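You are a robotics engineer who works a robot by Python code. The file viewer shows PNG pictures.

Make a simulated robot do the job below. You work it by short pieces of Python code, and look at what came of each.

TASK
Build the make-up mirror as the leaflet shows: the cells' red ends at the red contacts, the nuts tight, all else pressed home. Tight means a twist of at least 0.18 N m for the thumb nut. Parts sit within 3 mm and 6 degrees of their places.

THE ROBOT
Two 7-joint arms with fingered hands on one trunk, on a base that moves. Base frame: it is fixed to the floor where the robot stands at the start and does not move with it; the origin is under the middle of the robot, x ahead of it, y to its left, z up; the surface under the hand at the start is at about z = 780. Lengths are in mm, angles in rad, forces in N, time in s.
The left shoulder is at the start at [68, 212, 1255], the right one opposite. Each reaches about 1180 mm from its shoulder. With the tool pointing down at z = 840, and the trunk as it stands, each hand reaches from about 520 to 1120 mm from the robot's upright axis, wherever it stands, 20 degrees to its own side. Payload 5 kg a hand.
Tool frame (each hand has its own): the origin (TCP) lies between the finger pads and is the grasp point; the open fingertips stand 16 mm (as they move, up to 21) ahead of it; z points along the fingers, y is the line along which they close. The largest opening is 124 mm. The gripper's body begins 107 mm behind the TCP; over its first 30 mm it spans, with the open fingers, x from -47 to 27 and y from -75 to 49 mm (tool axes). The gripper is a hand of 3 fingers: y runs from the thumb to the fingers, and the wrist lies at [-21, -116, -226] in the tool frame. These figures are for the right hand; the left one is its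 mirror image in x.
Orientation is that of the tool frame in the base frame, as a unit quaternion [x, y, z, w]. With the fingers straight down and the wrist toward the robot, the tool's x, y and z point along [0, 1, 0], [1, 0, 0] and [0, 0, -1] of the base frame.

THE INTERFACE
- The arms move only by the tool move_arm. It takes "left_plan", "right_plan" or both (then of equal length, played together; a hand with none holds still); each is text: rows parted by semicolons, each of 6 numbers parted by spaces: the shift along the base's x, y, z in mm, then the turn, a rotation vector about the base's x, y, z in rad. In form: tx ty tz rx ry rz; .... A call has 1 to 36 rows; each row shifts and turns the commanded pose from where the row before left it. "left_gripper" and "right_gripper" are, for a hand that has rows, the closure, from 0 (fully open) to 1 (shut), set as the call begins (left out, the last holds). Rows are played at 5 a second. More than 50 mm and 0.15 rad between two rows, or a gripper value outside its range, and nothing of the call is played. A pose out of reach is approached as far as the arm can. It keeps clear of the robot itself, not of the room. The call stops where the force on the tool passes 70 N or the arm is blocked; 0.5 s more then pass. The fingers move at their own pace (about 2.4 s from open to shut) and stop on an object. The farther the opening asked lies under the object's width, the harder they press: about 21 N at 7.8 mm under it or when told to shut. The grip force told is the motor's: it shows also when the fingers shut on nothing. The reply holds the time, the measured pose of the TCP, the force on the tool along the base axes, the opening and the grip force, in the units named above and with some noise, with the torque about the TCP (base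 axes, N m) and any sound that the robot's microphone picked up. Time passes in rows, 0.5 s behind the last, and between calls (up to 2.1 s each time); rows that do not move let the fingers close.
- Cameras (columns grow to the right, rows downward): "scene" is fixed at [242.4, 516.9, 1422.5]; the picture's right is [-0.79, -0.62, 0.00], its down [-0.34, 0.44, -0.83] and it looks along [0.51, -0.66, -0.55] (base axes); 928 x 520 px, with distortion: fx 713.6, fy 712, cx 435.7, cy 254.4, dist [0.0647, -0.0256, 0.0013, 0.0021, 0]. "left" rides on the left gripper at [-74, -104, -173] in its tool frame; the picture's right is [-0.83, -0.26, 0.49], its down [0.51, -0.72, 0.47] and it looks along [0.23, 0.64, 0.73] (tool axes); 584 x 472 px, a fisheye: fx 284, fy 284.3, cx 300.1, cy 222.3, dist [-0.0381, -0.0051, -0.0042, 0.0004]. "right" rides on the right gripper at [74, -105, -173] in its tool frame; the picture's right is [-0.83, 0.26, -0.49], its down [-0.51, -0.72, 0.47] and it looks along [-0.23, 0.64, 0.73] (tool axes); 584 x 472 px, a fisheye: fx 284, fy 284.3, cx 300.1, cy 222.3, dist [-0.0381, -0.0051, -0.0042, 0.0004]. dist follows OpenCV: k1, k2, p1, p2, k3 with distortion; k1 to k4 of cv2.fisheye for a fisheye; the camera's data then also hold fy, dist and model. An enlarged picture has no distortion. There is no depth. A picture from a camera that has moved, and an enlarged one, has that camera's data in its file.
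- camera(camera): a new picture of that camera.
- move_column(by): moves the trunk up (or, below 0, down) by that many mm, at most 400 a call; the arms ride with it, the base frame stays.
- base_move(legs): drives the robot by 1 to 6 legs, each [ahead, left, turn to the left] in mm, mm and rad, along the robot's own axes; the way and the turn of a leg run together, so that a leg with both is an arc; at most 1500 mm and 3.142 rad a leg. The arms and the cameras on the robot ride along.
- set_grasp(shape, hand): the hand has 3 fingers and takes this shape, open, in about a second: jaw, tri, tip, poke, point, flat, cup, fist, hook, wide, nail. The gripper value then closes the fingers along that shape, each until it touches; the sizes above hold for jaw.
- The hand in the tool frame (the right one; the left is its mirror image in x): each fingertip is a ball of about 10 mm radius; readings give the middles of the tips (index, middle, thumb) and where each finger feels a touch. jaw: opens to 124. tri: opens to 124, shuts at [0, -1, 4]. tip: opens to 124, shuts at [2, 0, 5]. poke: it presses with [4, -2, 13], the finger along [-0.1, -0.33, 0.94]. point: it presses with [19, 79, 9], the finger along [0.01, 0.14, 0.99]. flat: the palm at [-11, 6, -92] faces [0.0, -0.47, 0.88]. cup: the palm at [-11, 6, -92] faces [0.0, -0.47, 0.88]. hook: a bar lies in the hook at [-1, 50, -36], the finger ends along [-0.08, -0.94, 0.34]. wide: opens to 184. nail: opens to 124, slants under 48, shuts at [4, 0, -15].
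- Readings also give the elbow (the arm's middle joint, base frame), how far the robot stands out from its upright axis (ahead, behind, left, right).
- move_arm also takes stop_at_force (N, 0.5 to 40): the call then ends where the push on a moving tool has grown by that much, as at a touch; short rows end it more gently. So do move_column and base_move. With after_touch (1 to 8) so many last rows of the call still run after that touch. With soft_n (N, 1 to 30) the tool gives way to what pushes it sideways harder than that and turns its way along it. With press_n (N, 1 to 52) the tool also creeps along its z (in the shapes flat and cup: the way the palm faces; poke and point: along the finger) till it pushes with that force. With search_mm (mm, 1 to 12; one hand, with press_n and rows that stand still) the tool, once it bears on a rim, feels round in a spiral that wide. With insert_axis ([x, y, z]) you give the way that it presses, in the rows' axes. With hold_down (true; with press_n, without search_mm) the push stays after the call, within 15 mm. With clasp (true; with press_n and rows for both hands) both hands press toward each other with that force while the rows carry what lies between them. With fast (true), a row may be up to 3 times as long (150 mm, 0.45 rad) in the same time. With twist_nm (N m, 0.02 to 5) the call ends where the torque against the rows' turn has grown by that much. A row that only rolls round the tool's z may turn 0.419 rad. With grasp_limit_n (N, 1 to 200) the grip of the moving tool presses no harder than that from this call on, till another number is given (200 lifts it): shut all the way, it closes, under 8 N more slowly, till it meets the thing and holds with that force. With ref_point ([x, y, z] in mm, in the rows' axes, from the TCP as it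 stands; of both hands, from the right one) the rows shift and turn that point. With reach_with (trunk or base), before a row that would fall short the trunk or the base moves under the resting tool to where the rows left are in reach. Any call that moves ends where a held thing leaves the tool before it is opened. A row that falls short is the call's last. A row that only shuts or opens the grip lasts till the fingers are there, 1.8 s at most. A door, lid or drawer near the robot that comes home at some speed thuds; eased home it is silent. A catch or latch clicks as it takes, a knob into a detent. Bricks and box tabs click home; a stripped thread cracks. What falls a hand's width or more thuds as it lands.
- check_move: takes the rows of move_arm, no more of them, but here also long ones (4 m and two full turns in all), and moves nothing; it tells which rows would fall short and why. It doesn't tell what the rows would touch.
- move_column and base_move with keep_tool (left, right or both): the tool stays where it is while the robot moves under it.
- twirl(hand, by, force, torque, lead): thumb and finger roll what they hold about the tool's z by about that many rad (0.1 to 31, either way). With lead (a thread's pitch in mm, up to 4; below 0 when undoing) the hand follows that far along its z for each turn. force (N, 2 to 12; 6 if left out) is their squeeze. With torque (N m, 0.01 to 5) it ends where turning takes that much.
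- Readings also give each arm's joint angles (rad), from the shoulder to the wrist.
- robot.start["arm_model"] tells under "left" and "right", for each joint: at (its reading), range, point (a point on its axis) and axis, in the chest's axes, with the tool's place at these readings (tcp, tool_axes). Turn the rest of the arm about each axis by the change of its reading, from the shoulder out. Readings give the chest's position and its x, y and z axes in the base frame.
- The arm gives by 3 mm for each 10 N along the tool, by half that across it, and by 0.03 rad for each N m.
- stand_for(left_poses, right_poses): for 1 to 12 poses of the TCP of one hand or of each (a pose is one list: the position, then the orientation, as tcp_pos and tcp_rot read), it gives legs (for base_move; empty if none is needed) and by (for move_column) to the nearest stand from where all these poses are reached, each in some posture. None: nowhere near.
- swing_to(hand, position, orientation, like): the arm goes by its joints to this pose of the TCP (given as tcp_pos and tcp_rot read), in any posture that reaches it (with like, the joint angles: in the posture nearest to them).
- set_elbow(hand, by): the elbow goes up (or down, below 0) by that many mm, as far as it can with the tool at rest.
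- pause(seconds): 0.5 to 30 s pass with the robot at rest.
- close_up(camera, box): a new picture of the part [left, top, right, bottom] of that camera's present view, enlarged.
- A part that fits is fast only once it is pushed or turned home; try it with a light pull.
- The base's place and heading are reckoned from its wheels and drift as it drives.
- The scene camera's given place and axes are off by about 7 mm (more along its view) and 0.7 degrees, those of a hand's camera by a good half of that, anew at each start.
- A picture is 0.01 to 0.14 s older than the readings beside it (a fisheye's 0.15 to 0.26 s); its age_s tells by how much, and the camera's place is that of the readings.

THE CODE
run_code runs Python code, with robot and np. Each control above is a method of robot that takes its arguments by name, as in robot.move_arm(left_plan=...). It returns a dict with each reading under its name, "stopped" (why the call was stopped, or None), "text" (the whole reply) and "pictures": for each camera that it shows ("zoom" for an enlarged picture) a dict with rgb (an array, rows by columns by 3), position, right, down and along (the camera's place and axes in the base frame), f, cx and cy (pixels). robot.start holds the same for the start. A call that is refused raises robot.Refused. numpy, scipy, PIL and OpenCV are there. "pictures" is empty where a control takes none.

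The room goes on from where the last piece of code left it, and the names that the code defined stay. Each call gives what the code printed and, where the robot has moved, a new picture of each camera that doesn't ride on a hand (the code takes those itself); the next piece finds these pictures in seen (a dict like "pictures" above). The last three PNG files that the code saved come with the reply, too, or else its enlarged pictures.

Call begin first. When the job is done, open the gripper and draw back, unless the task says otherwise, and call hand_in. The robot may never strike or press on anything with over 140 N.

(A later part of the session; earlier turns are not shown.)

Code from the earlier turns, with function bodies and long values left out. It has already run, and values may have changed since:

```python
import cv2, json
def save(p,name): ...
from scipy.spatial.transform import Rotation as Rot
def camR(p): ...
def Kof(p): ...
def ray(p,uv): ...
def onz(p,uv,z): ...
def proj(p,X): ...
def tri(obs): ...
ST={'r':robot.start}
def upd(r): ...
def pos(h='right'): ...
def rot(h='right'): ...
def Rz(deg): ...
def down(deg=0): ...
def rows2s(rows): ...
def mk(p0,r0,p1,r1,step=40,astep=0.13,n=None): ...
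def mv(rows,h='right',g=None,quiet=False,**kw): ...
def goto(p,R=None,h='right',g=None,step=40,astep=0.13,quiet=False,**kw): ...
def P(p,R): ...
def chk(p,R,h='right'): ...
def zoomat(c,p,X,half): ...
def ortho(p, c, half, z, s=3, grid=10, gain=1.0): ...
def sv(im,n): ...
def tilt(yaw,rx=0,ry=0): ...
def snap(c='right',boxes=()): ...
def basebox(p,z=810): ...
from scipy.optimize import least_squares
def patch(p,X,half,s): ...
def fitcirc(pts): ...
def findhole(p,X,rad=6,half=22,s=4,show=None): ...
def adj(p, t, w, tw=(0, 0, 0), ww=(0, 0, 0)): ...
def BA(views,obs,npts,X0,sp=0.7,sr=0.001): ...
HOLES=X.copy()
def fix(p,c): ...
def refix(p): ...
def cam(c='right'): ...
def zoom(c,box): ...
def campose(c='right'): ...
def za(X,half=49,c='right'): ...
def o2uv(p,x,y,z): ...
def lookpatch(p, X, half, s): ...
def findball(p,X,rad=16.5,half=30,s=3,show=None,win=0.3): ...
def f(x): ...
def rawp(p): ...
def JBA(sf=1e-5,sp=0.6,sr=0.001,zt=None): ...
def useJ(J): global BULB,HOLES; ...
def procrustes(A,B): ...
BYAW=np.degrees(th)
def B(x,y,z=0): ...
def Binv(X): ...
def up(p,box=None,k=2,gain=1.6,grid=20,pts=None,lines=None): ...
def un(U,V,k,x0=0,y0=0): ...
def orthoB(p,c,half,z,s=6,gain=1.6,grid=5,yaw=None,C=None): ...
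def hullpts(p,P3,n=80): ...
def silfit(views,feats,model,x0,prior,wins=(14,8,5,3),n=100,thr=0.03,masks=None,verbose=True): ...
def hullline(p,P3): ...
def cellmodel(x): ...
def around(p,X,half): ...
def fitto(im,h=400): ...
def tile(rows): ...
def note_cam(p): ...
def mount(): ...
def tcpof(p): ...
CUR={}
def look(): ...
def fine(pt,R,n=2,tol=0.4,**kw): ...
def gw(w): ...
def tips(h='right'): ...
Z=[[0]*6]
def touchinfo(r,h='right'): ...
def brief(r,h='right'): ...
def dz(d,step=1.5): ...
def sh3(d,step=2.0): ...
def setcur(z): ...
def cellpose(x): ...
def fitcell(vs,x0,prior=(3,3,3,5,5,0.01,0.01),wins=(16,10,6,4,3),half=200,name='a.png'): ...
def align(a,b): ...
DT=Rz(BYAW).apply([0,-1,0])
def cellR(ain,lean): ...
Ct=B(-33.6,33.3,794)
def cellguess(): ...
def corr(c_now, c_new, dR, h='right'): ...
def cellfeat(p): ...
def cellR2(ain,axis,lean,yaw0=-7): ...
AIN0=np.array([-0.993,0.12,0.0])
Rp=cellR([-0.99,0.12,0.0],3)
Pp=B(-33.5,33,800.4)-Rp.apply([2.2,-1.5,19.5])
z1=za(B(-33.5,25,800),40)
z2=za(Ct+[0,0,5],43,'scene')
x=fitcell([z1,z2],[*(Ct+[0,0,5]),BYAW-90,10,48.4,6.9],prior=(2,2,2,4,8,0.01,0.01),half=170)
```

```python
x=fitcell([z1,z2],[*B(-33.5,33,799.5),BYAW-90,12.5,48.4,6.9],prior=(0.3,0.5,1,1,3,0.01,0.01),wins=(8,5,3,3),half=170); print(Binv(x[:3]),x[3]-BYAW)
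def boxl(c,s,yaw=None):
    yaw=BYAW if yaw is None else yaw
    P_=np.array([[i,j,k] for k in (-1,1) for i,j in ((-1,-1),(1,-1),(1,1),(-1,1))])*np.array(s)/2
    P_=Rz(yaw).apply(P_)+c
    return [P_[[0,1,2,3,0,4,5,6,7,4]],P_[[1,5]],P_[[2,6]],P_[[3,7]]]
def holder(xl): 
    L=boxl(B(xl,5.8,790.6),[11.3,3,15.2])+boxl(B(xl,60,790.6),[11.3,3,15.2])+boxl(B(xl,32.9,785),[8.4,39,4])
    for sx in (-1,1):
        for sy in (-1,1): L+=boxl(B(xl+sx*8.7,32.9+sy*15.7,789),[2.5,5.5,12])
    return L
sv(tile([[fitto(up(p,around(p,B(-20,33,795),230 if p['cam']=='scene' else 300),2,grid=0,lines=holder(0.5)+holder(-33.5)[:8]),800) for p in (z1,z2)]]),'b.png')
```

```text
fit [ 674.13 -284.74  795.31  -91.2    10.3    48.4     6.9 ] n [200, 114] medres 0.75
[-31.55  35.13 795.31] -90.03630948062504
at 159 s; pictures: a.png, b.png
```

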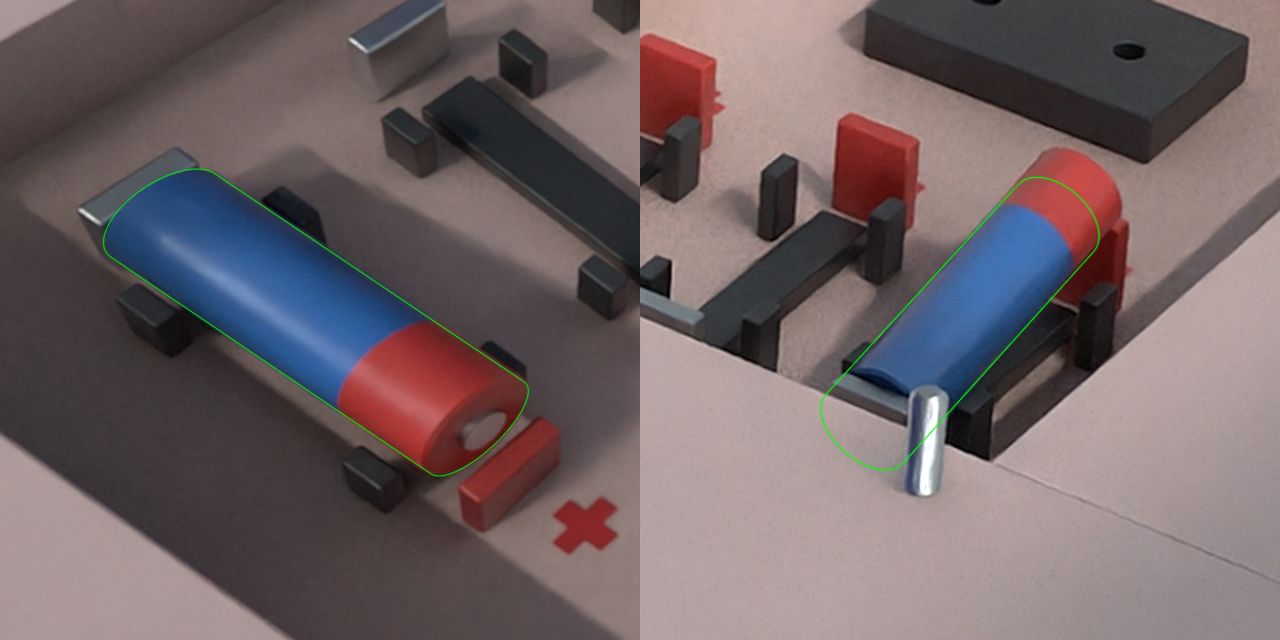

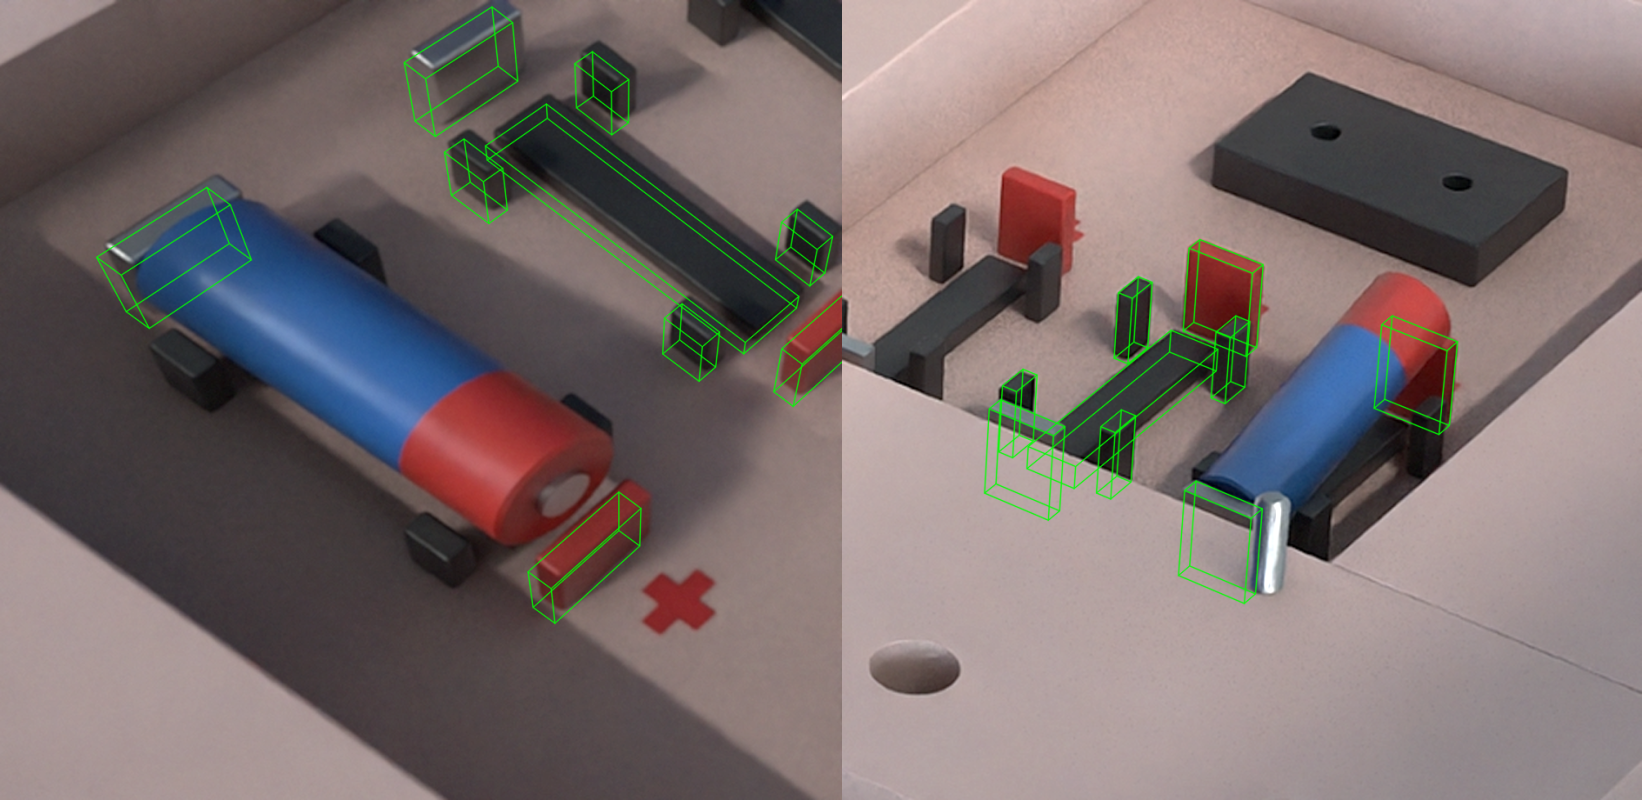

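```python
def redcross(p,xl):
    im=orthoB(p,[xl,-4],8,783,s=12,grid=0,gain=1.5).astype(float); f=(im[...,0]-im[...,1])/(im[...,0]+im[...,1])
    T=np.zeros((109,109),np.float32); T[12:97,40:69]=1; T[40:69,12:97]=1
    m=cv2.matchTemplate(f.astype(np.float32),T,cv2.TM_CCOEFF_NORMED); _,sc,_,l=cv2.minMaxLoc(m)
    return np.array([xl+8-(l[1]+54)/12,-4+8-(l[0]+54)/12]),sc
goto([760,-400,860],tilt(0),quiet=True); mv(Z*3,quiet=True)
cmd=np.zeros(3); L=[]
for d in [(0,0,0),(2,0,0),(2,0,0),(-2,0,0),(0,2,0),(0,2,0),(0,-2,0),(0,0,-2),(0,0,0),(0,0,2)]:
    mv([list(d)+[0,0,0]]+Z*2,quiet=True); cmd=cmd+d
    z=za(B(0,-4,783),49); setcur(z); a,sc=redcross(z,0); 
    L.append(np.r_[CUR['p']-cmd,pos()-cmd,a]); v=L[-1]-L[0]
    print(d,'cam-cmd',v[:3],'read-cmd',v[3:6],'cross',a,'true-cmd',v[:2]-v[6:8],round(sc,2),ST['r']['right_joint angles'])
```

```text
(0, 0, 0) cam-cmd [0. 0. 0.] read-cmd [0. 0. 0.] cross [ 3.33 -4.  ] true-cmd [0. 0.] 0.92 [0.864, 1.417, -0.674, 1.857, 1.037, -0.785, 0.541]
(2, 0, 0) cam-cmd [-1.43  0.05 -0.54] read-cmd [-1.3  0.3 -1.3] cross [ 2.75 -4.58] true-cmd [-0.85  0.63] 0.92 [0.866, 1.414, -0.674, 1.857, 1.035, -0.789, 0.541]
(2, 0, 0) cam-cmd [-2.4   0.73 -0.11] read-cmd [-3.7  1.1 -2.3] cross [ 2.25 -4.25] true-cmd [-1.31  0.98] 0.92 [0.867, 1.41, -0.674, 1.854, 1.035, -0.791, 0.538]
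(-2, 0, 0) cam-cmd [-2.61  0.55 -0.45] read-cmd [-2.3  0.3 -1.4] cross [ 1.5  -4.33] true-cmd [-0.78  0.88] 0.93 [0.864, 1.414, -0.674, 1.857, 1.035, -0.789, 0.541]
(0, 2, 0) cam-cmd [-2.61  0.48 -1.61] read-cmd [-2.8 -0.5 -1.9] cross [ 1.92 -3.25] true-cmd [-1.19 -0.27] 0.92 [0.862, 1.414, -0.674, 1.859, 1.031, -0.787, 0.545]
(0, 2, 0) cam-cmd [-1.84 -0.44 -0.82] read-cmd [-2.6  0.6 -2.1] cross [ 3.5 -4.5] true-cmd [-2.    0.06] 0.92 [0.862, 1.412, -0.674, 1.862, 1.026, -0.791, 0.55]
(0, -2, 0) cam-cmd [-3.31 -1.67 -2.46] read-cmd [-5.  -0.6 -2.9] cross [ 2.08 -4.75] true-cmd [-2.06 -0.92] 0.92 [0.86, 1.415, -0.674, 1.859, 1.031, -0.784, 0.545]
(0, 0, -2) cam-cmd [-2.88  0.53 -1.02] read-cmd [-3.5  0.4 -3.7] cross [ 2.67 -4.08] true-cmd [-2.21  0.62] 0.92 [0.859, 1.412, -0.674, 1.859, 1.026, -0.785, 0.548]
(0, 0, 0) cam-cmd [-2.84  0.42 -0.89] read-cmd [-3.5  0.3 -3.6] cross [ 2.67 -4.08] true-cmd [-2.18  0.5 ] 0.92 [0.859, 1.412, -0.674, 1.859, 1.026, -0.785, 0.548]
(0, 0, 2) cam-cmd [-3.47  0.02 -0.85] read-cmd [-3.   0.5 -3.5] cross [ 2.33 -4.33] true-cmd [-2.47  0.35] 0.92 [0.86, 1.414, -0.674, 1.861, 1.028, -0.785, 0.548]
at 168 s; pictures: scene, 333_zoom.png, 335_zoom.png, 337_zoom.png
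```

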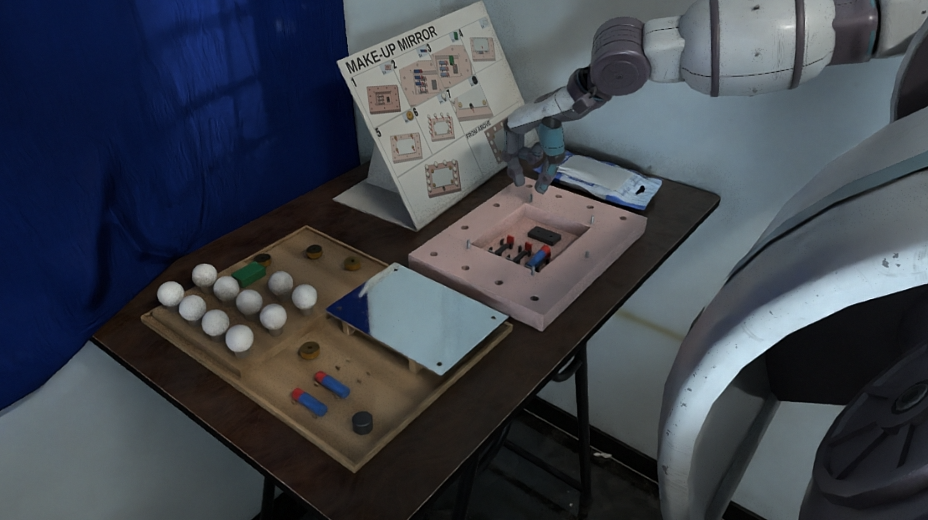

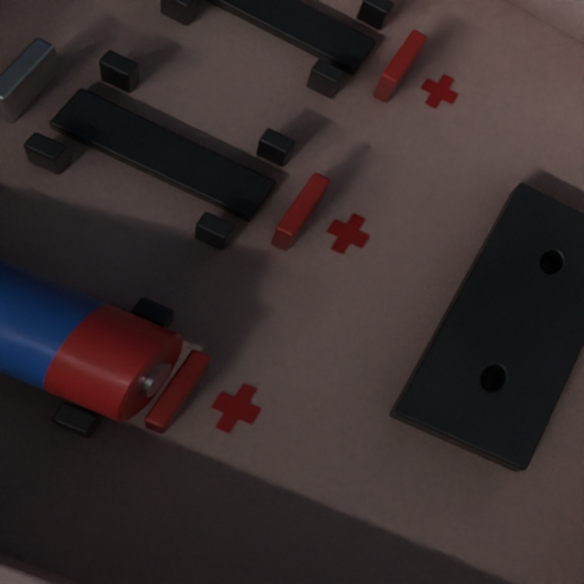

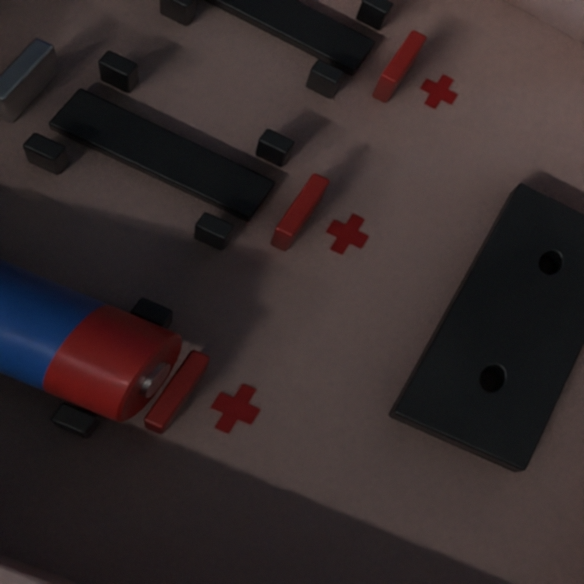

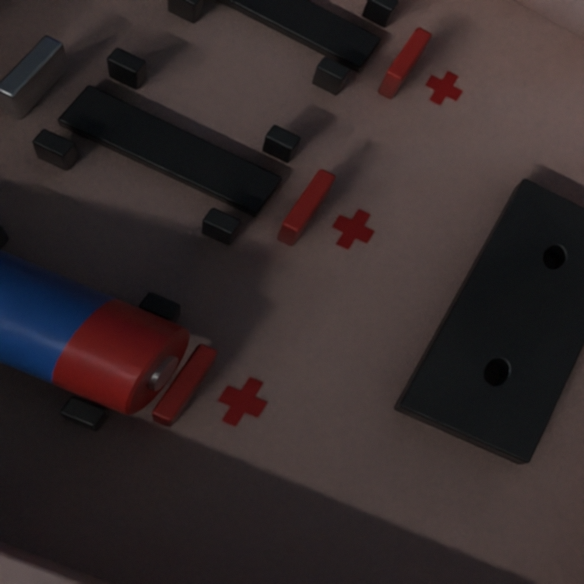

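```python
REG={'t':np.zeros(3),'w':np.zeros(3),'clock':None}
FREE=list(range(10))
def regd(p):
    q=adj(p,np.zeros(3),np.zeros(3),REG['t'],REG['w']); return q
def reg(verbose=True,extra=None):
    p=cam('right'); ob=[]
    for j in FREE:
        uv=proj(p,HOLES[j])
        if 12<uv[0]<572 and 12<uv[1]<460 and np.hypot(uv[0]-300,uv[1]-222)<280:
            Xn,rad,rs_,sc=findhole(p,HOLES[j]+np.r_[REG['t'][:2]*-1,0],rad=5.7,half=15)
            if sc>0.78 and rs_<0.35 and 4.7<rad<6.6: ob.append((HOLES[j],proj(p,Xn),j))
    if len(ob)<2:
        print('  reg: too few',len(ob)); REG['w']=np.zeros(3)
    else:
        Xs=np.array([o[0] for o in ob]); U=np.array([o[1] for o in ob]); t0=REG.get('mean',np.zeros(3))
        f=lambda x:np.r_[((proj(adj(p,np.zeros(3),np.zeros(3),x[:3],x[3:]),Xs)-U)/0.2).ravel(),(x[:3]-t0)/[1.2,1.2,0.8],x[3:]/0.0008]
        o=least_squares(f,np.r_[t0,0,0,0],x_scale=[1,1,1,.001,.001,.001]); REG['t']=o.x[:3]; REG['w']=o.x[3:]
        REG['mean']=0.7*t0+0.3*o.x[:3]
        if verbose: print('  reg',[o_[2] for o_ in ob],REG['t'],np.degrees(REG['w']),'rms %.2f'%(np.sqrt(np.mean(o.fun[:-6]**2))*0.2))
    CUR['p'],CUR['R']=tcpof(p); 
    CUR['p']=CUR['p']+REG['t']+np.cross(REG['w'],CUR['p']-p['position']); CUR['R']=Rot.from_rotvec(REG['w'])*CUR['R']
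    return regd(p)
def zr(X,half=49): return regd(za(X,half))
def settle(s=1.5): upd(robot.pause(seconds=s))
c_,a_=cellpose([*B(-33.5,33,799.8),BYAW-90,11.8])
Rg=cellR2(AIN0,a_,21); Pg=c_-Rg.apply([2,-1,4.0]); zt=Rg.apply([0,0,1]); yt=Rg.apply([0,1,0]); print(Pg,zt)
mv(Z,g=gw(19),quiet=True)
goto(Pg-zt*60,Rg,quiet=True); goto(Pg-zt*24+yt*1.0,Rg,step=10,quiet=True); settle(2)
p=reg(); print(Rg.inv().apply(CUR['p']-Pg),tips())
z2=za(c_+[0,0,12],43,'scene'); tp=CUR['p']+CUR['R'].apply(tips()[[0,2]]); z1=zr(c_+[0,0,10])
sv(tile([[up(z1,None,1,grid=0,pts=tp,lines=holder(0.5)[:8]),fitto(up(z2,None,1,grid=0,pts=tp),584)]]),'a.png')
```

```text
[ 674.24 -288.22  803.63] [-0.36 -0.18 -0.91]
  reg [0, 1, 2, 3, 4, 9] [1.01 1.61 0.35] [ 0.01 -0.04  0.04] rms 0.18
[ -2.52   0.8  -23.94] [[  1.8  19.3   5. ]
 [-13.1  -4.4 -56.5]
 [  0.1 -20.    4.5]]
at 172 s; pictures: scene, a.png
```

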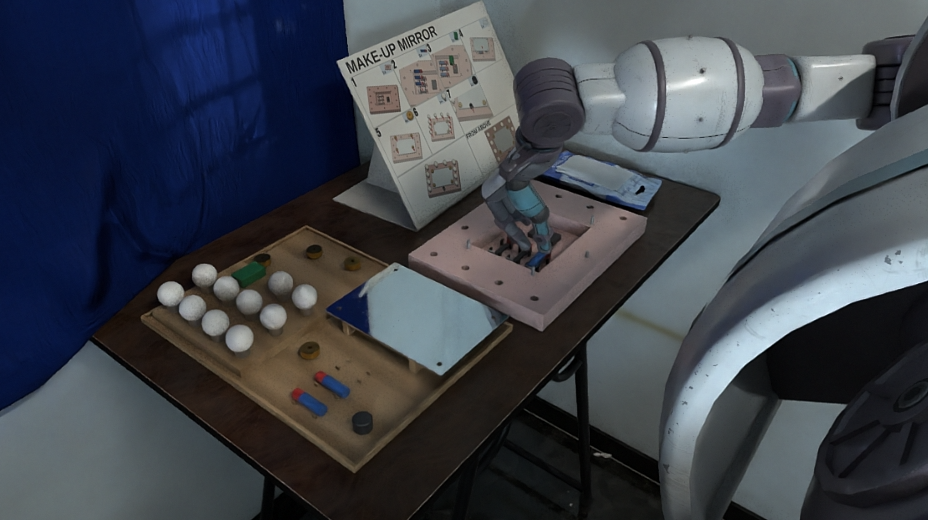

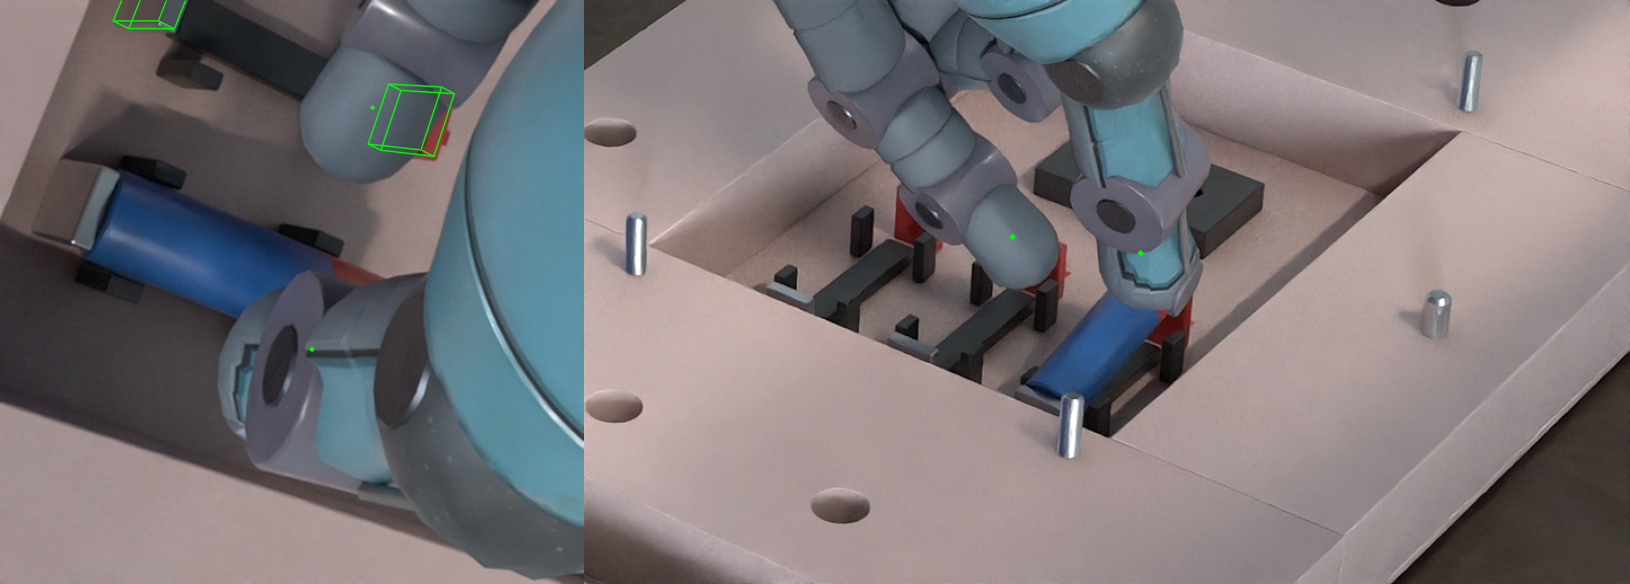

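```python
Pg2=Pg+Rg.apply([-1.5,0.7,0])
r=mv(sh3(Pg2-zt*16-CUR['p'],2)+sh3(zt*16,1.2),stop_at_force=4); print(tips())
r=mv(Z*2); print(tips())
p=reg(); print(Rg.inv().apply(CUR['p']-Pg))
z2=za(c_+[0,0,12],43,'scene'); z1=zr(c_+[0,0,3])
sv(tile([[up(z1,None,1,grid=0),fitto(up(z2,None,1,grid=0),584)]]),'a.png')
```

```text
t=176.5 [ 675.6 -287.5  806.1] rv [-13.   20.2 -10. ] F [1.0, -0.2, 0.7] M [0.01, -0.01, -0.03] w 22.0 gf 0.1 touch [[6.3, 20.4, 16.4], None, [4.4, -30.3, 7.9]]
    >> stopped in row 18 (right hand): the force on the tool changed by as much as was asked
[[  1.8  19.3   5. ]
 [-13.1  -4.4 -56.5]
 [ -0.1 -19.8   2.9]]
t=177.4 [ 675.3 -287.4  806.5] rv [-13.   20.2 -10. ] F [1.1, -0.1, 1.0] M [0.0, -0.01, -0.02] w 18.0 gf 0.1 touch [[5.9, 22.1, 17.1], None, [3.5, -29.0, 8.7]]
[[  1.8  19.3   5. ]
 [-13.1  -4.4 -56.5]
 [ -0.6 -18.8   4.3]]
  reg [0, 1, 2, 3, 4] [ 0.38  0.03 -0.35] [-0.01 -0.02 -0.07] rms 0.25
[-0.38 -0.67 -5.45]
at 177 s; pictures: scene, a.png
```

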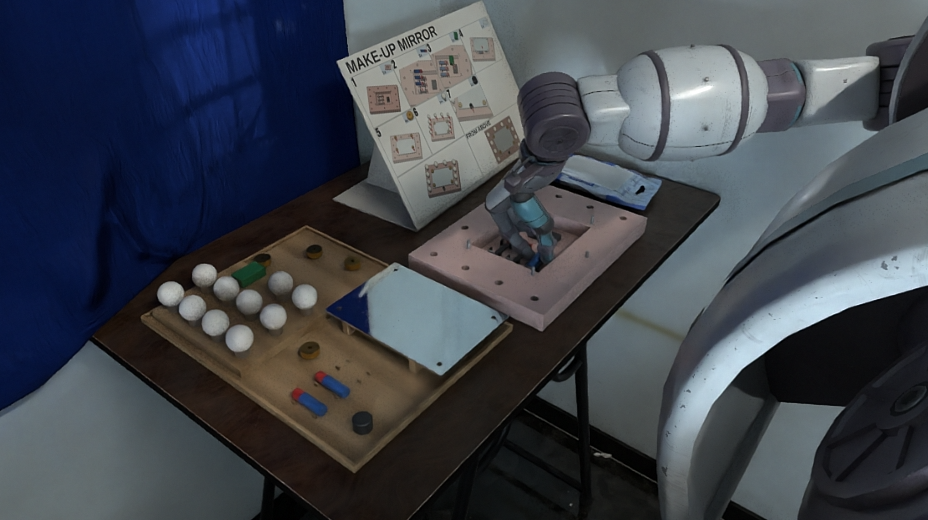

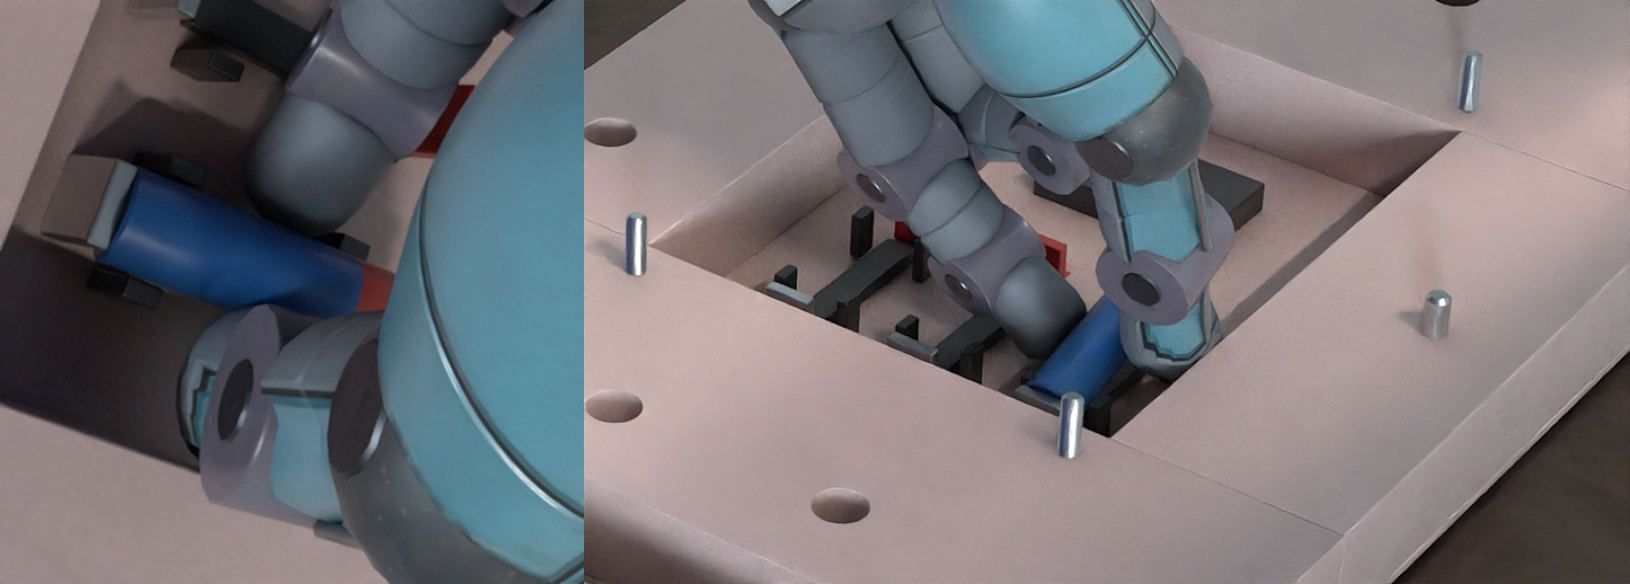

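```python
r=mv(Z*3,g=gw(14.5)); print(tips())
r=mv(sh3(zt*3,0.6),stop_at_force=3); print(tips())
r=mv(Z*8,g=1.0,grasp_limit_n=200); print(tips())
r=mv(Z*4); print(tips())
```

```text
t=178.9 [ 675.3 -287.3  806.5] rv [-13.   20.2 -10. ] F [0.6, 0.3, 1.5] M [0.02, -0.01, 0.01] w 12.8 gf 1.4 touch [[2.1, 8.2, 6.1], None, [1.1, -6.7, 6.3]]
[[  3.1  16.    5.1]
 [-12.5  -5.5 -63.9]
 [  0.  -16.3   3.1]]
t=180.3 [ 674.7 -285.5  807.9] rv [-13.   20.2 -10. ] F [0.5, -0.4, 0.2] M [-0.03, 0.01, -0.04] w 15.6 gf 0.1 touch [[5.2, 15.0, 13.3], None, None]
    >> stopped in row 5 (right hand): the held thing left the tool; the commanded pose is now the measured one
[[  3.   16.3   5. ]
 [-13.6  -5.4 -57.4]
 [ -0.4 -18.    2.5]]
t=182.7 [ 675.  -285.4  808. ] rv [-13.   20.2 -10. ] F [1.6, 0.0, 0.4] M [0.0, 0.0, 0.01] w 8.0 gf 20.8 touch [[1.7, 8.3, 6.5], None, [1.2, -6.1, 4.9]]
[[  3.2  14.    5.4]
 [-12.3  -1.9 -70.6]
 [  0.2 -12.7   3.5]]
t=183.5 [ 675.  -285.4  808. ] rv [-13.   20.2 -10. ] F [1.4, 0.4, -0.4] M [0.03, -0.02, -0.02] w 8.0 gf 21.3 touch [[1.9, 8.1, 6.4], None, [1.2, -6.0, 3.7]]
[[  3.2  14.    5.4]
 [-12.3  -1.9 -70.6]
 [  0.2 -12.7   3.5]]
at 184 s; pictures: scene
```

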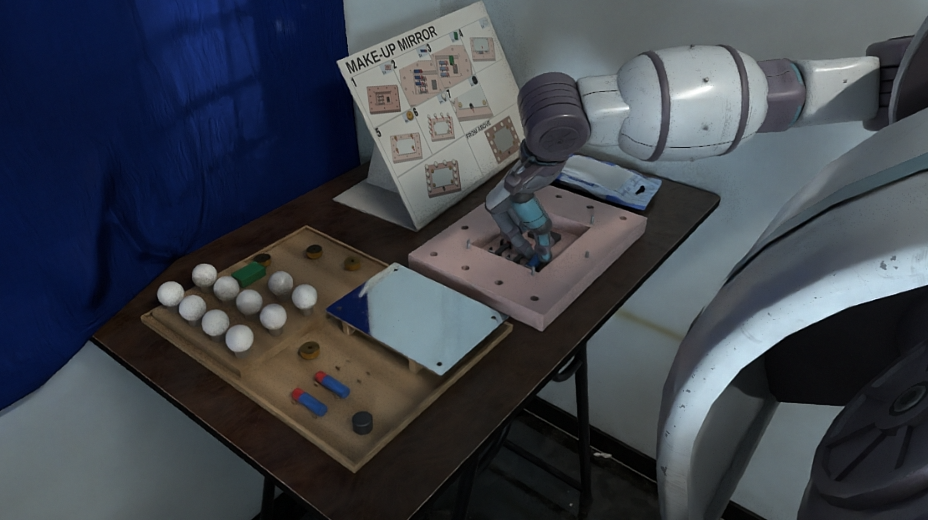

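```python
upv=np.cross(a_,np.cross([0,0,1],a_)); upv/=np.linalg.norm(upv)
for i in range(7):
    r=mv(sh3(upv*1.2,1.2)+Z*2)
    if r['stopped'] or r['right_ft_force'][2]<-11: break
print(tips())
z2=za(c_+[0,0,12],43,'scene'); z1=za(c_+[0,0,3])
sv(tile([[up(z1,None,1,grid=0),fitto(up(z2,None,1,grid=0,lines=holder(0.5)[:8]),584)]]),'a.png')
```

```text
t=184.2 [ 675.2 -286.7  808.1] rv [-13.   20.2 -10. ] F [1.0, 0.9, 0.5] M [0.0, 0.0, -0.02] w 8.0 gf 20.5 touch [[1.2, 8.0, 5.9], None, [1.4, -6.5, 5.3]]
t=184.9 [ 674.4 -286.7  810.5] rv [-13.   20.2 -10. ] F [0.6, -0.3, 0.2] M [-0.04, -0.03, 0.0] w 8.0 gf 20.9 touch [[1.6, 6.8, 5.8], None, [0.3, -6.5, 4.4]]
t=185.6 [ 675.8 -286.2  811.8] rv [-13.   20.2 -10. ] F [-1.1, 0.2, 0.0] M [0.01, 0.02, -0.01] w 8.0 gf 20.9 touch [[1.5, 7.2, 5.1], None, [0.9, -5.3, 5.3]]
t=186.3 [ 674.2 -284.6  812.5] rv [-13.   20.2 -10. ] F [0.0, 0.5, 0.1] M [-0.01, 0.0, -0.01] w 7.7 gf 21.3 touch [[2.0, 7.5, 6.3], None, [1.5, -5.5, 4.7]]
t=187.0 [ 673.3 -286.6  814.2] rv [-13.   20.2 -10. ] F [-0.2, 0.4, -0.7] M [0.02, -0.01, -0.01] w 7.7 gf 20.6 touch [[2.0, 7.2, 6.0], None, [0.5, -6.2, 5.3]]
t=187.7 [ 675.8 -285.   815.3] rv [-13.   20.2 -10. ] F [0.4, 0.5, 0.1] M [0.0, 0.01, 0.02] w 7.7 gf 21.6 touch [[1.6, 6.9, 6.5], None, [1.0, -5.4, 4.9]]
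t=188.4 [ 674.6 -284.9  816.1] rv [-13.   20.2 -10. ] F [0.0, -0.6, 0.3] M [-0.04, 0.01, -0.02] w 7.7 gf 21.2 touch [[1.8, 6.7, 6.4], None, [0.8, -6.2, 4.6]]
[[  3.2  14.    5.4]
 [-12.3  -1.9 -70.6]
 [  0.4 -14.2   2.7]]
at 188 s; pictures: scene, a.png
```

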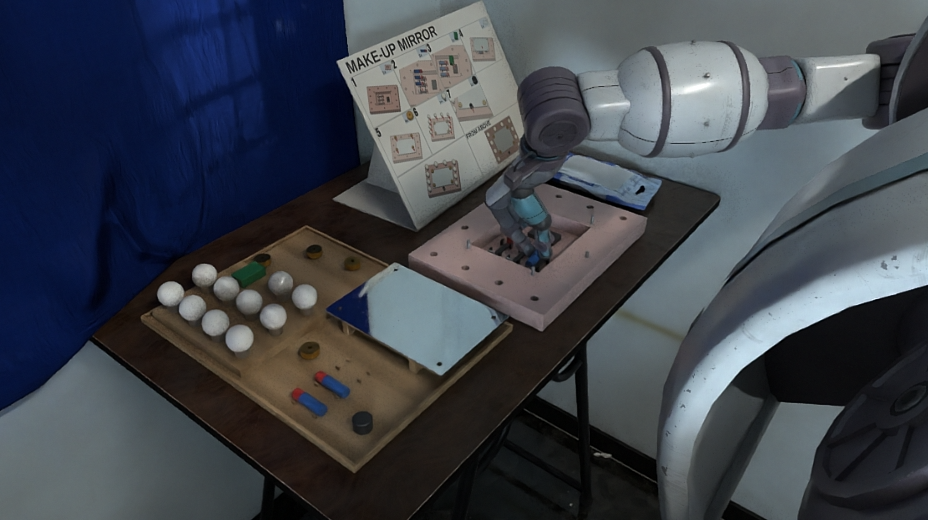

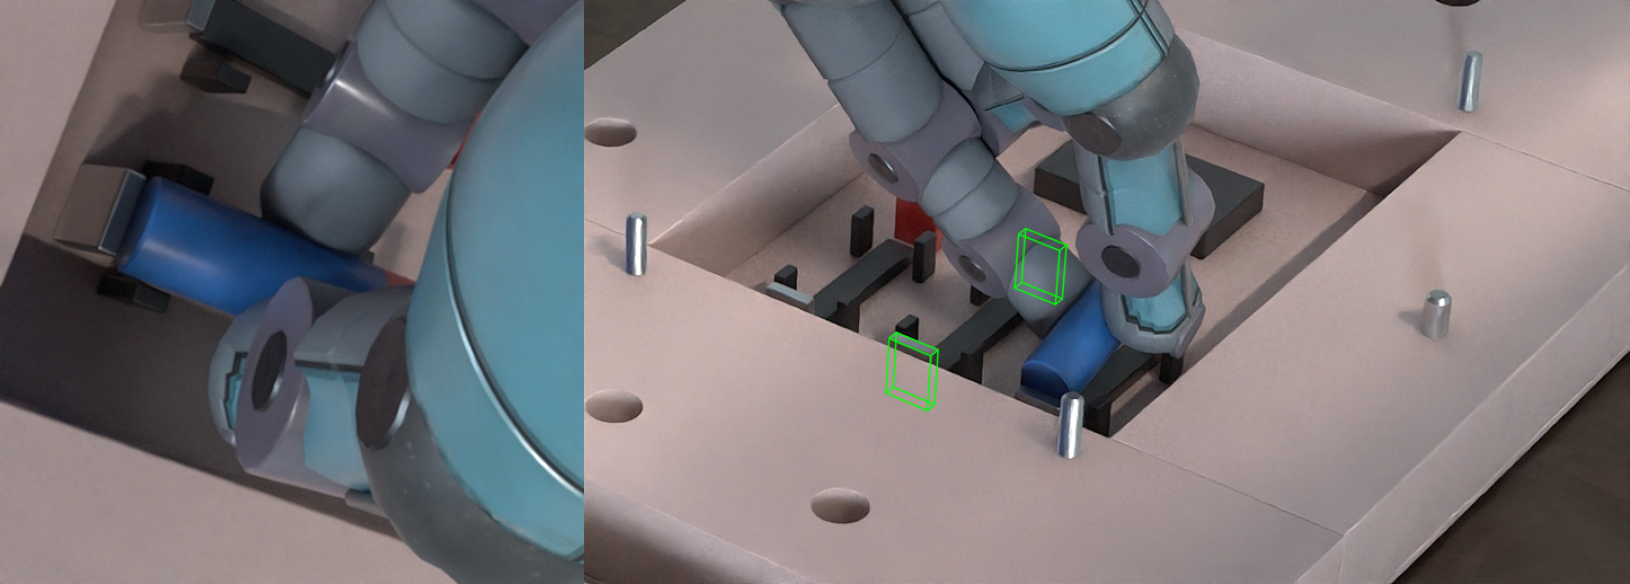

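```python
r=mv(dz(5,2)+Z,quiet=True)
cin=np.array([1.5,0,7.]); ain=AIN0.copy()
def axis(pitch): return Rz(BYAW-90).apply([np.cos(np.radians(pitch)),0,np.sin(np.radians(pitch))])
Rt=cellR2(ain,axis(5),16)
goto(B(-33.5,32,811)-Rt.apply(cin),Rt,step=3,astep=0.03,quiet=True); settle(2)
p=reg()
z1=zr(B(-33.5,40,808)); z2=za(B(-33.5,33,812),43,'scene')
g=cellguess(); print(Binv(g[:3]),g[3:])
x=fitcell([z1,z2],g,prior=(2,2,2,4,8,0.01,0.01)); print(Binv(x[:3]),x[3]-BYAW)
```

```text
reg [0, 1, 2, 3, 4] [0.79 0.3  1.3 ] [-0.02 -0.04  0.02] rms 0.19
[-33.55  30.41 811.36] [np.float64(-91.20298874947387), np.float64(5.186572872711535), 48.4, 6.8]
fit [ 670.25 -287.52  810.16  -92.66    9.88   48.4     6.91] n [122, 112] medres 0.76
[-35.37  32.27 810.16] -91.49821218083797
at 193 s; pictures: scene, a.png
```

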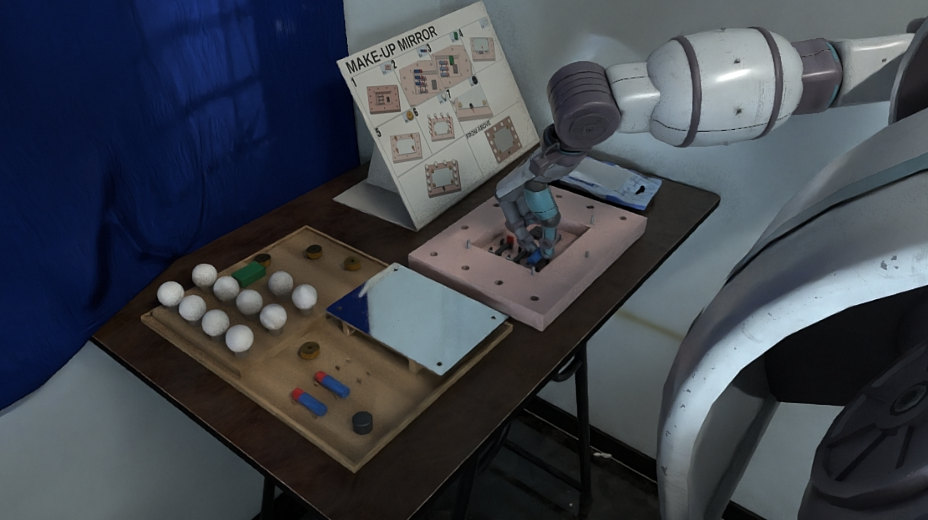

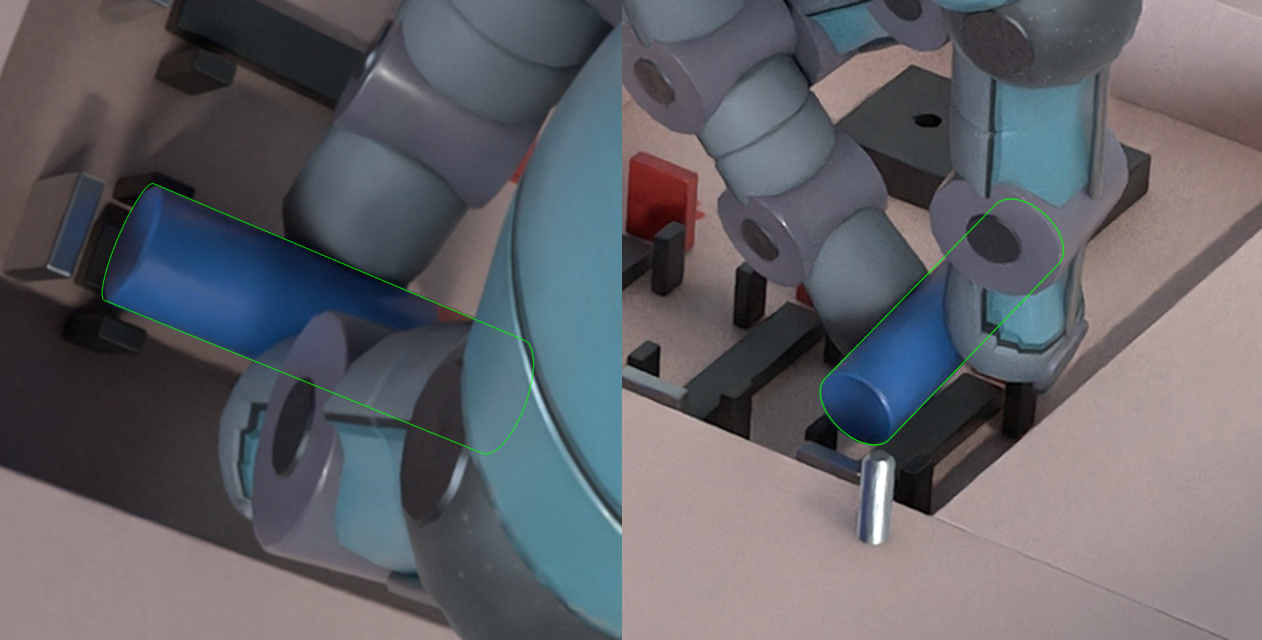

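```python
def rimline(x,s=-1,r=None):
    P3=cellmodel([*x[:6],x[6] if r is None else r]); Q=P3[:48] if s<0 else P3[48:]; return np.vstack([Q,Q[:1]])
def showcell(vs,xs,half=70):
    rows_=[]
    for x in xs:
        c,a=cellpose(x); e=c-a*14
        rows_.append([fitto(up(p,around(p,e,half*(1 if p['cam']=='scene' else 1.45)),4,grid=0,gain=2.2,lines=None if x is xs[0] else [hullline(p,cellmodel(x)),rimline(x)]),480) for p in vs])
    return rows_
x5=silfit([z1,z2],[cellfeat(p) for p in (z1,z2)],lambda v:cellmodel([*v[:4],6,48.4,6.9]),x[:4],[2,2,2,4],wins=(6,4,3),n=200,thr=0.06); x5=np.r_[x5,6,48.4,6.9]; print(Binv(x5[:3]))
rr=showcell([z1,z2],[x.copy(),x,x5]); sv(tile([[r_[0] for r_ in rr],[r_[1] for r_ in rr]]),'a.png')
```

```text
fit [ 670.51 -287.86  809.02  -91.71] n [122, 114] medres 1.06
[-35.1   31.93 809.02]
at 193 s; pictures: a.png
```

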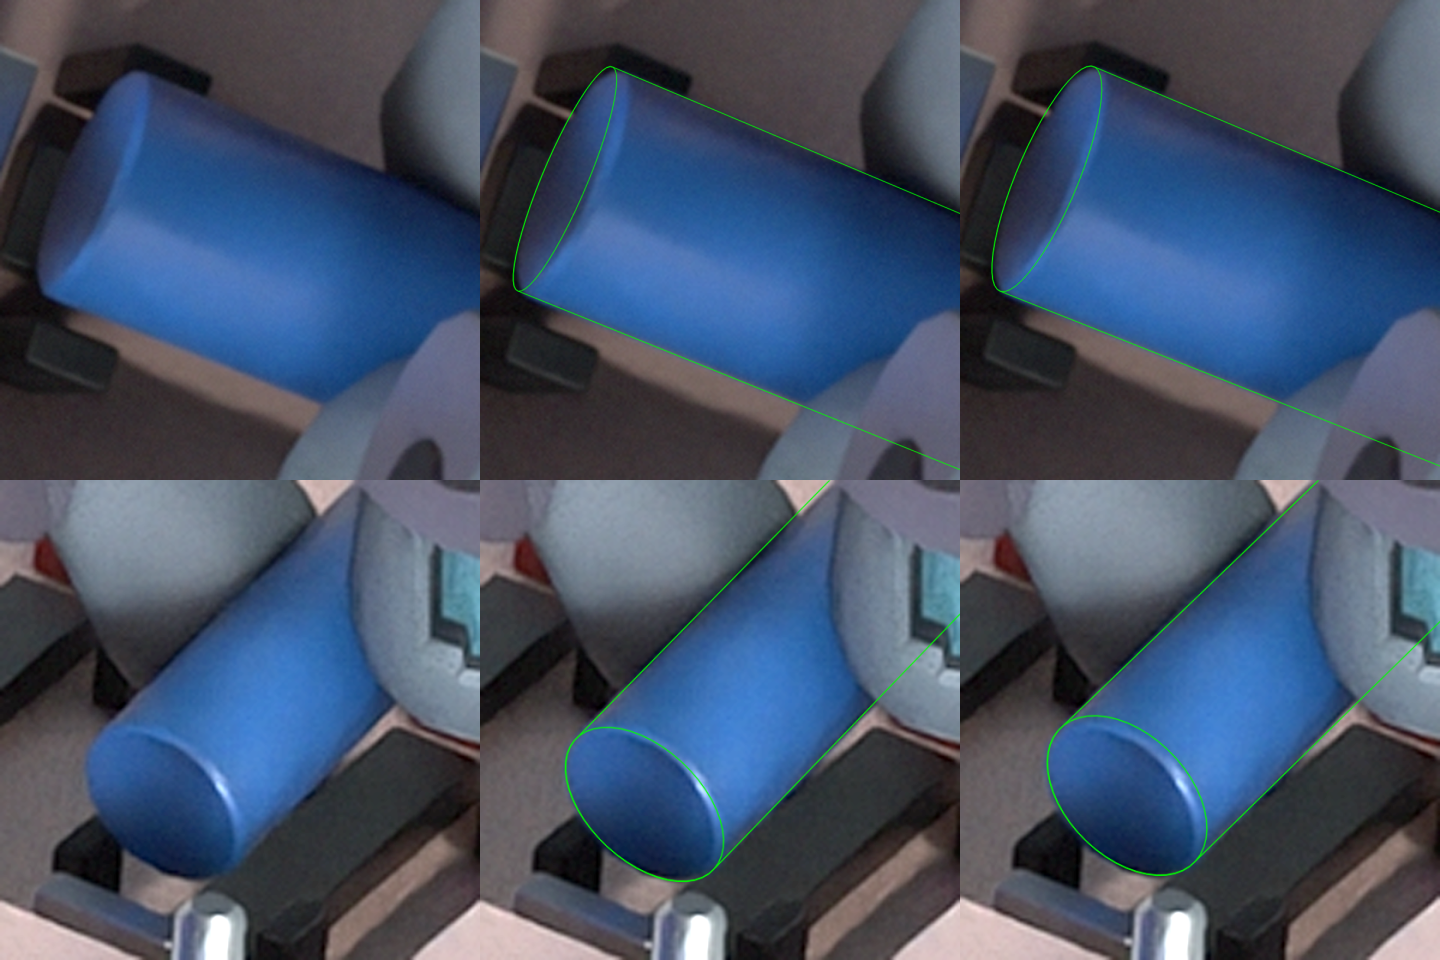

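```python
x=np.r_[B(-35.1,32,809.4),-92,7,48.4,6.9]
c_,a_=cellpose(x); cin=CUR['R'].inv().apply(c_-CUR['p']); ain=CUR['R'].inv().apply(a_)
r=mv(corr(c_,B(-33.7,31.8,809),align(a_,axis(5)))+Z*2,quiet=True)
r=mv(dz(-4.6,0.8)+Z*2,stop_at_force=2)
for i in range(8):
    r=mv(sh3(-DT*0.6,0.6)+Z*3)
    if r['right_ft_force'][1]<-1.2: break
p=reg(); z1=zr(B(-33.5,40,803)); z2=za(B(-33.5,33,806),43,'scene')
g=cellguess(); print(Binv(g[:3]),g[3:])
rr=showcell([z1,z2],[np.array(g),np.array(g)],half=90); sv(tile([[r_[0] for r_ in rr],[r_[1] for r_ in rr]]),'a.png')
```

```text
t=195.3 [ 674.1 -289.6  811.9] rv [-3.7 15.7 -7.6] F [0.3, 0.0, -0.6] M [-0.03, -0.02, -0.02] w 7.7 gf 20.9 touch [[2.5, 7.0, 5.9], None, [1.1, -5.5, 4.7]]
t=196.2 [ 674.2 -289.6  812. ] rv [-3.7 15.7 -7.6] F [1.0, -0.3, -0.4] M [0.0, 0.0, -0.02] w 7.7 gf 21.1 touch [[1.8, 6.1, 6.2], None, [0.5, -6.1, 4.7]]
t=197.3 [ 675.1 -288.   811.1] rv [-3.7 15.7 -7.6] F [0.5, -0.3, -0.2] M [0.02, -0.01, -0.04] w 7.7 gf 21.5 touch [[1.8, 6.5, 5.5], None, [1.1, -6.0, 5.3]]
t=198.2 [ 675.1 -288.   811.1] rv [-3.7 15.7 -7.6] F [0.1, -0.8, 0.1] M [-0.03, -0.01, 0.0] w 7.8 gf 21.2 touch [[1.4, 6.7, 5.6], None, [1.1, -6.1, 5.0]]
t=199.1 [ 675.1 -288.   811.1] rv [-3.7 15.7 -7.6] F [-0.5, -1.5, -0.3] M [0.0, 0.0, -0.01] w 7.8 gf 21.1 touch [[2.8, 7.1, 5.5], None, [1.1, -5.7, 5.2]]
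  reg [0, 1, 2, 3, 4] [-0.21  0.08  0.74] [ 0.   -0.01 -0.01] rms 0.16
[-34.19  33.93 804.1 ] [np.float64(-91.12549037865759), np.float64(4.69189048167905), 48.4, 6.8]
at 199 s; pictures: scene, a.png
```

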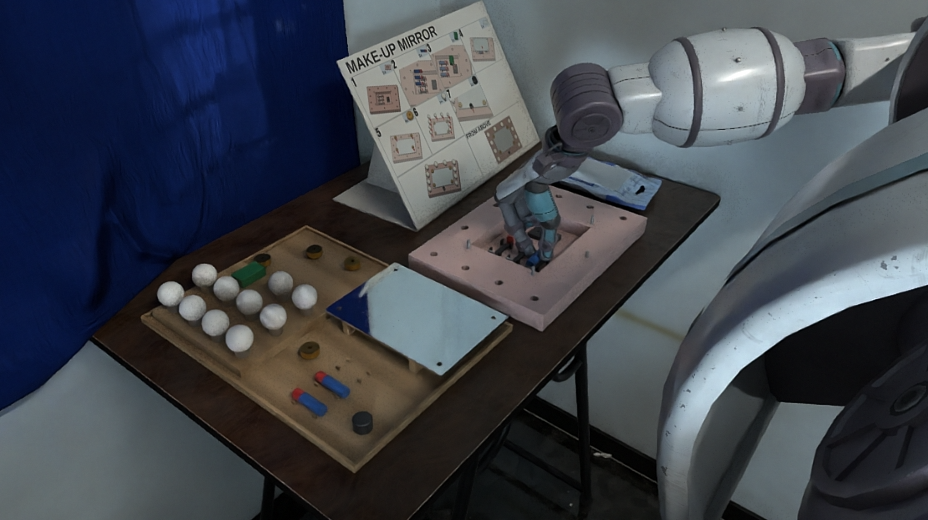

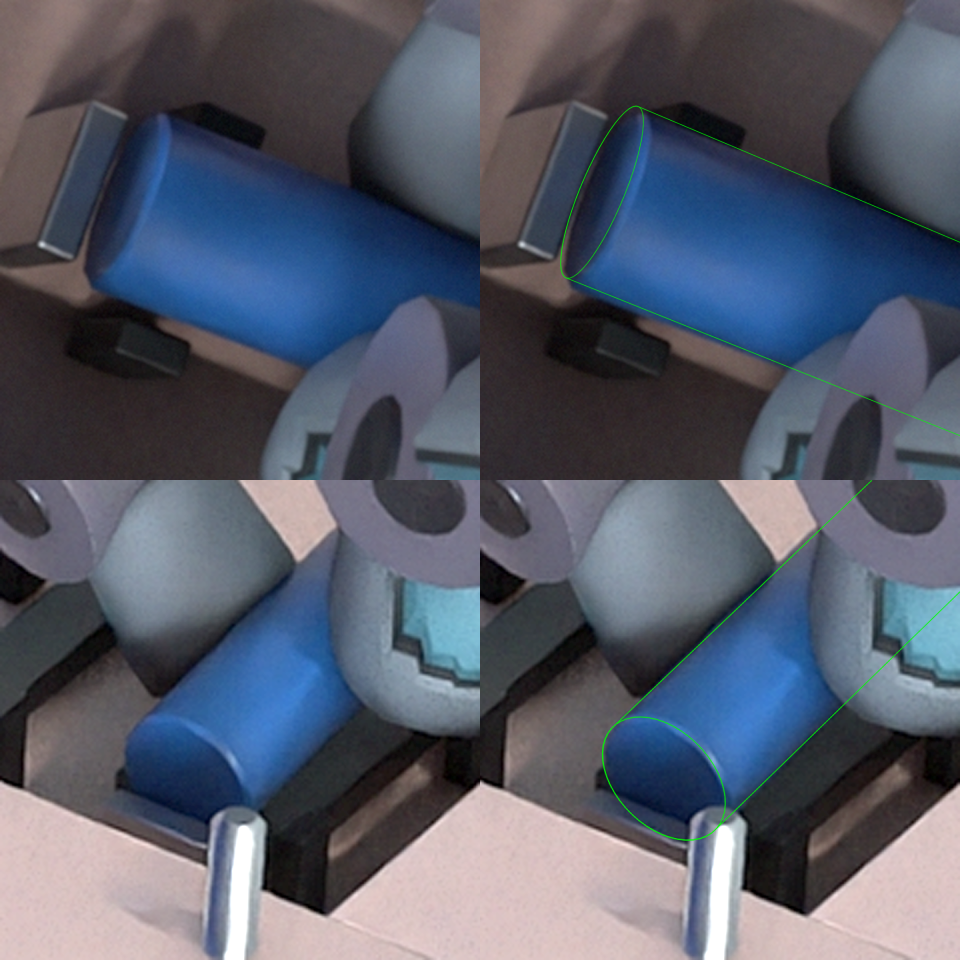

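```python
wl=align(axis(5),axis(0.5)).as_rotvec()
cw=CUR['R'].apply(cin)
rows=[[0.1,0,-0.8,*(wl/6)]]*6
r=mv(rows+Z*2,stop_at_force=5,ref_point=list(map(float,cw)))
r=mv(dz(-3,0.6)+Z*2,stop_at_force=5)
p=reg(); z1=zr(B(-33.5,40,798)); z2=za(B(-33.5,33,803),43,'scene')
g=cellguess(); print(Binv(g[:3]),g[3:])
rr=showcell([z1,z2],[np.array(g),np.array(g)],half=120); sv(tile([[r_[0] for r_ in rr],[r_[1] for r_ in rr]]),'a.png')
```

```text
t=201.0 [ 675.3 -287.2  807.4] rv [ 0.8 15.9 -6.8] F [-1.5, -2.1, 1.3] M [-0.03, 0.02, 0.05] w 7.9 gf 21.3 touch [[1.8, 7.3, 6.2], None, [-0.3, -6.8, 5.1]]
t=202.6 [ 675.7 -287.8  807.5] rv [ 0.7 15.9 -6.7] F [-0.9, -0.6, 5.8] M [0.0, 0.01, -0.02] w 8.3 gf 20.9 touch [[1.8, 7.0, 6.1], None, [0.7, -5.5, 4.3]]
  reg [0, 1, 2, 3, 4, 9] [-0.63  0.29  0.6 ] [ 0.02 -0.02  0.04] rms 0.12
[-33.2   34.26 798.75] [np.float64(-91.06721861843451), np.float64(0.2808121593728387), 48.4, 6.8]
at 203 s; pictures: scene, a.png
```

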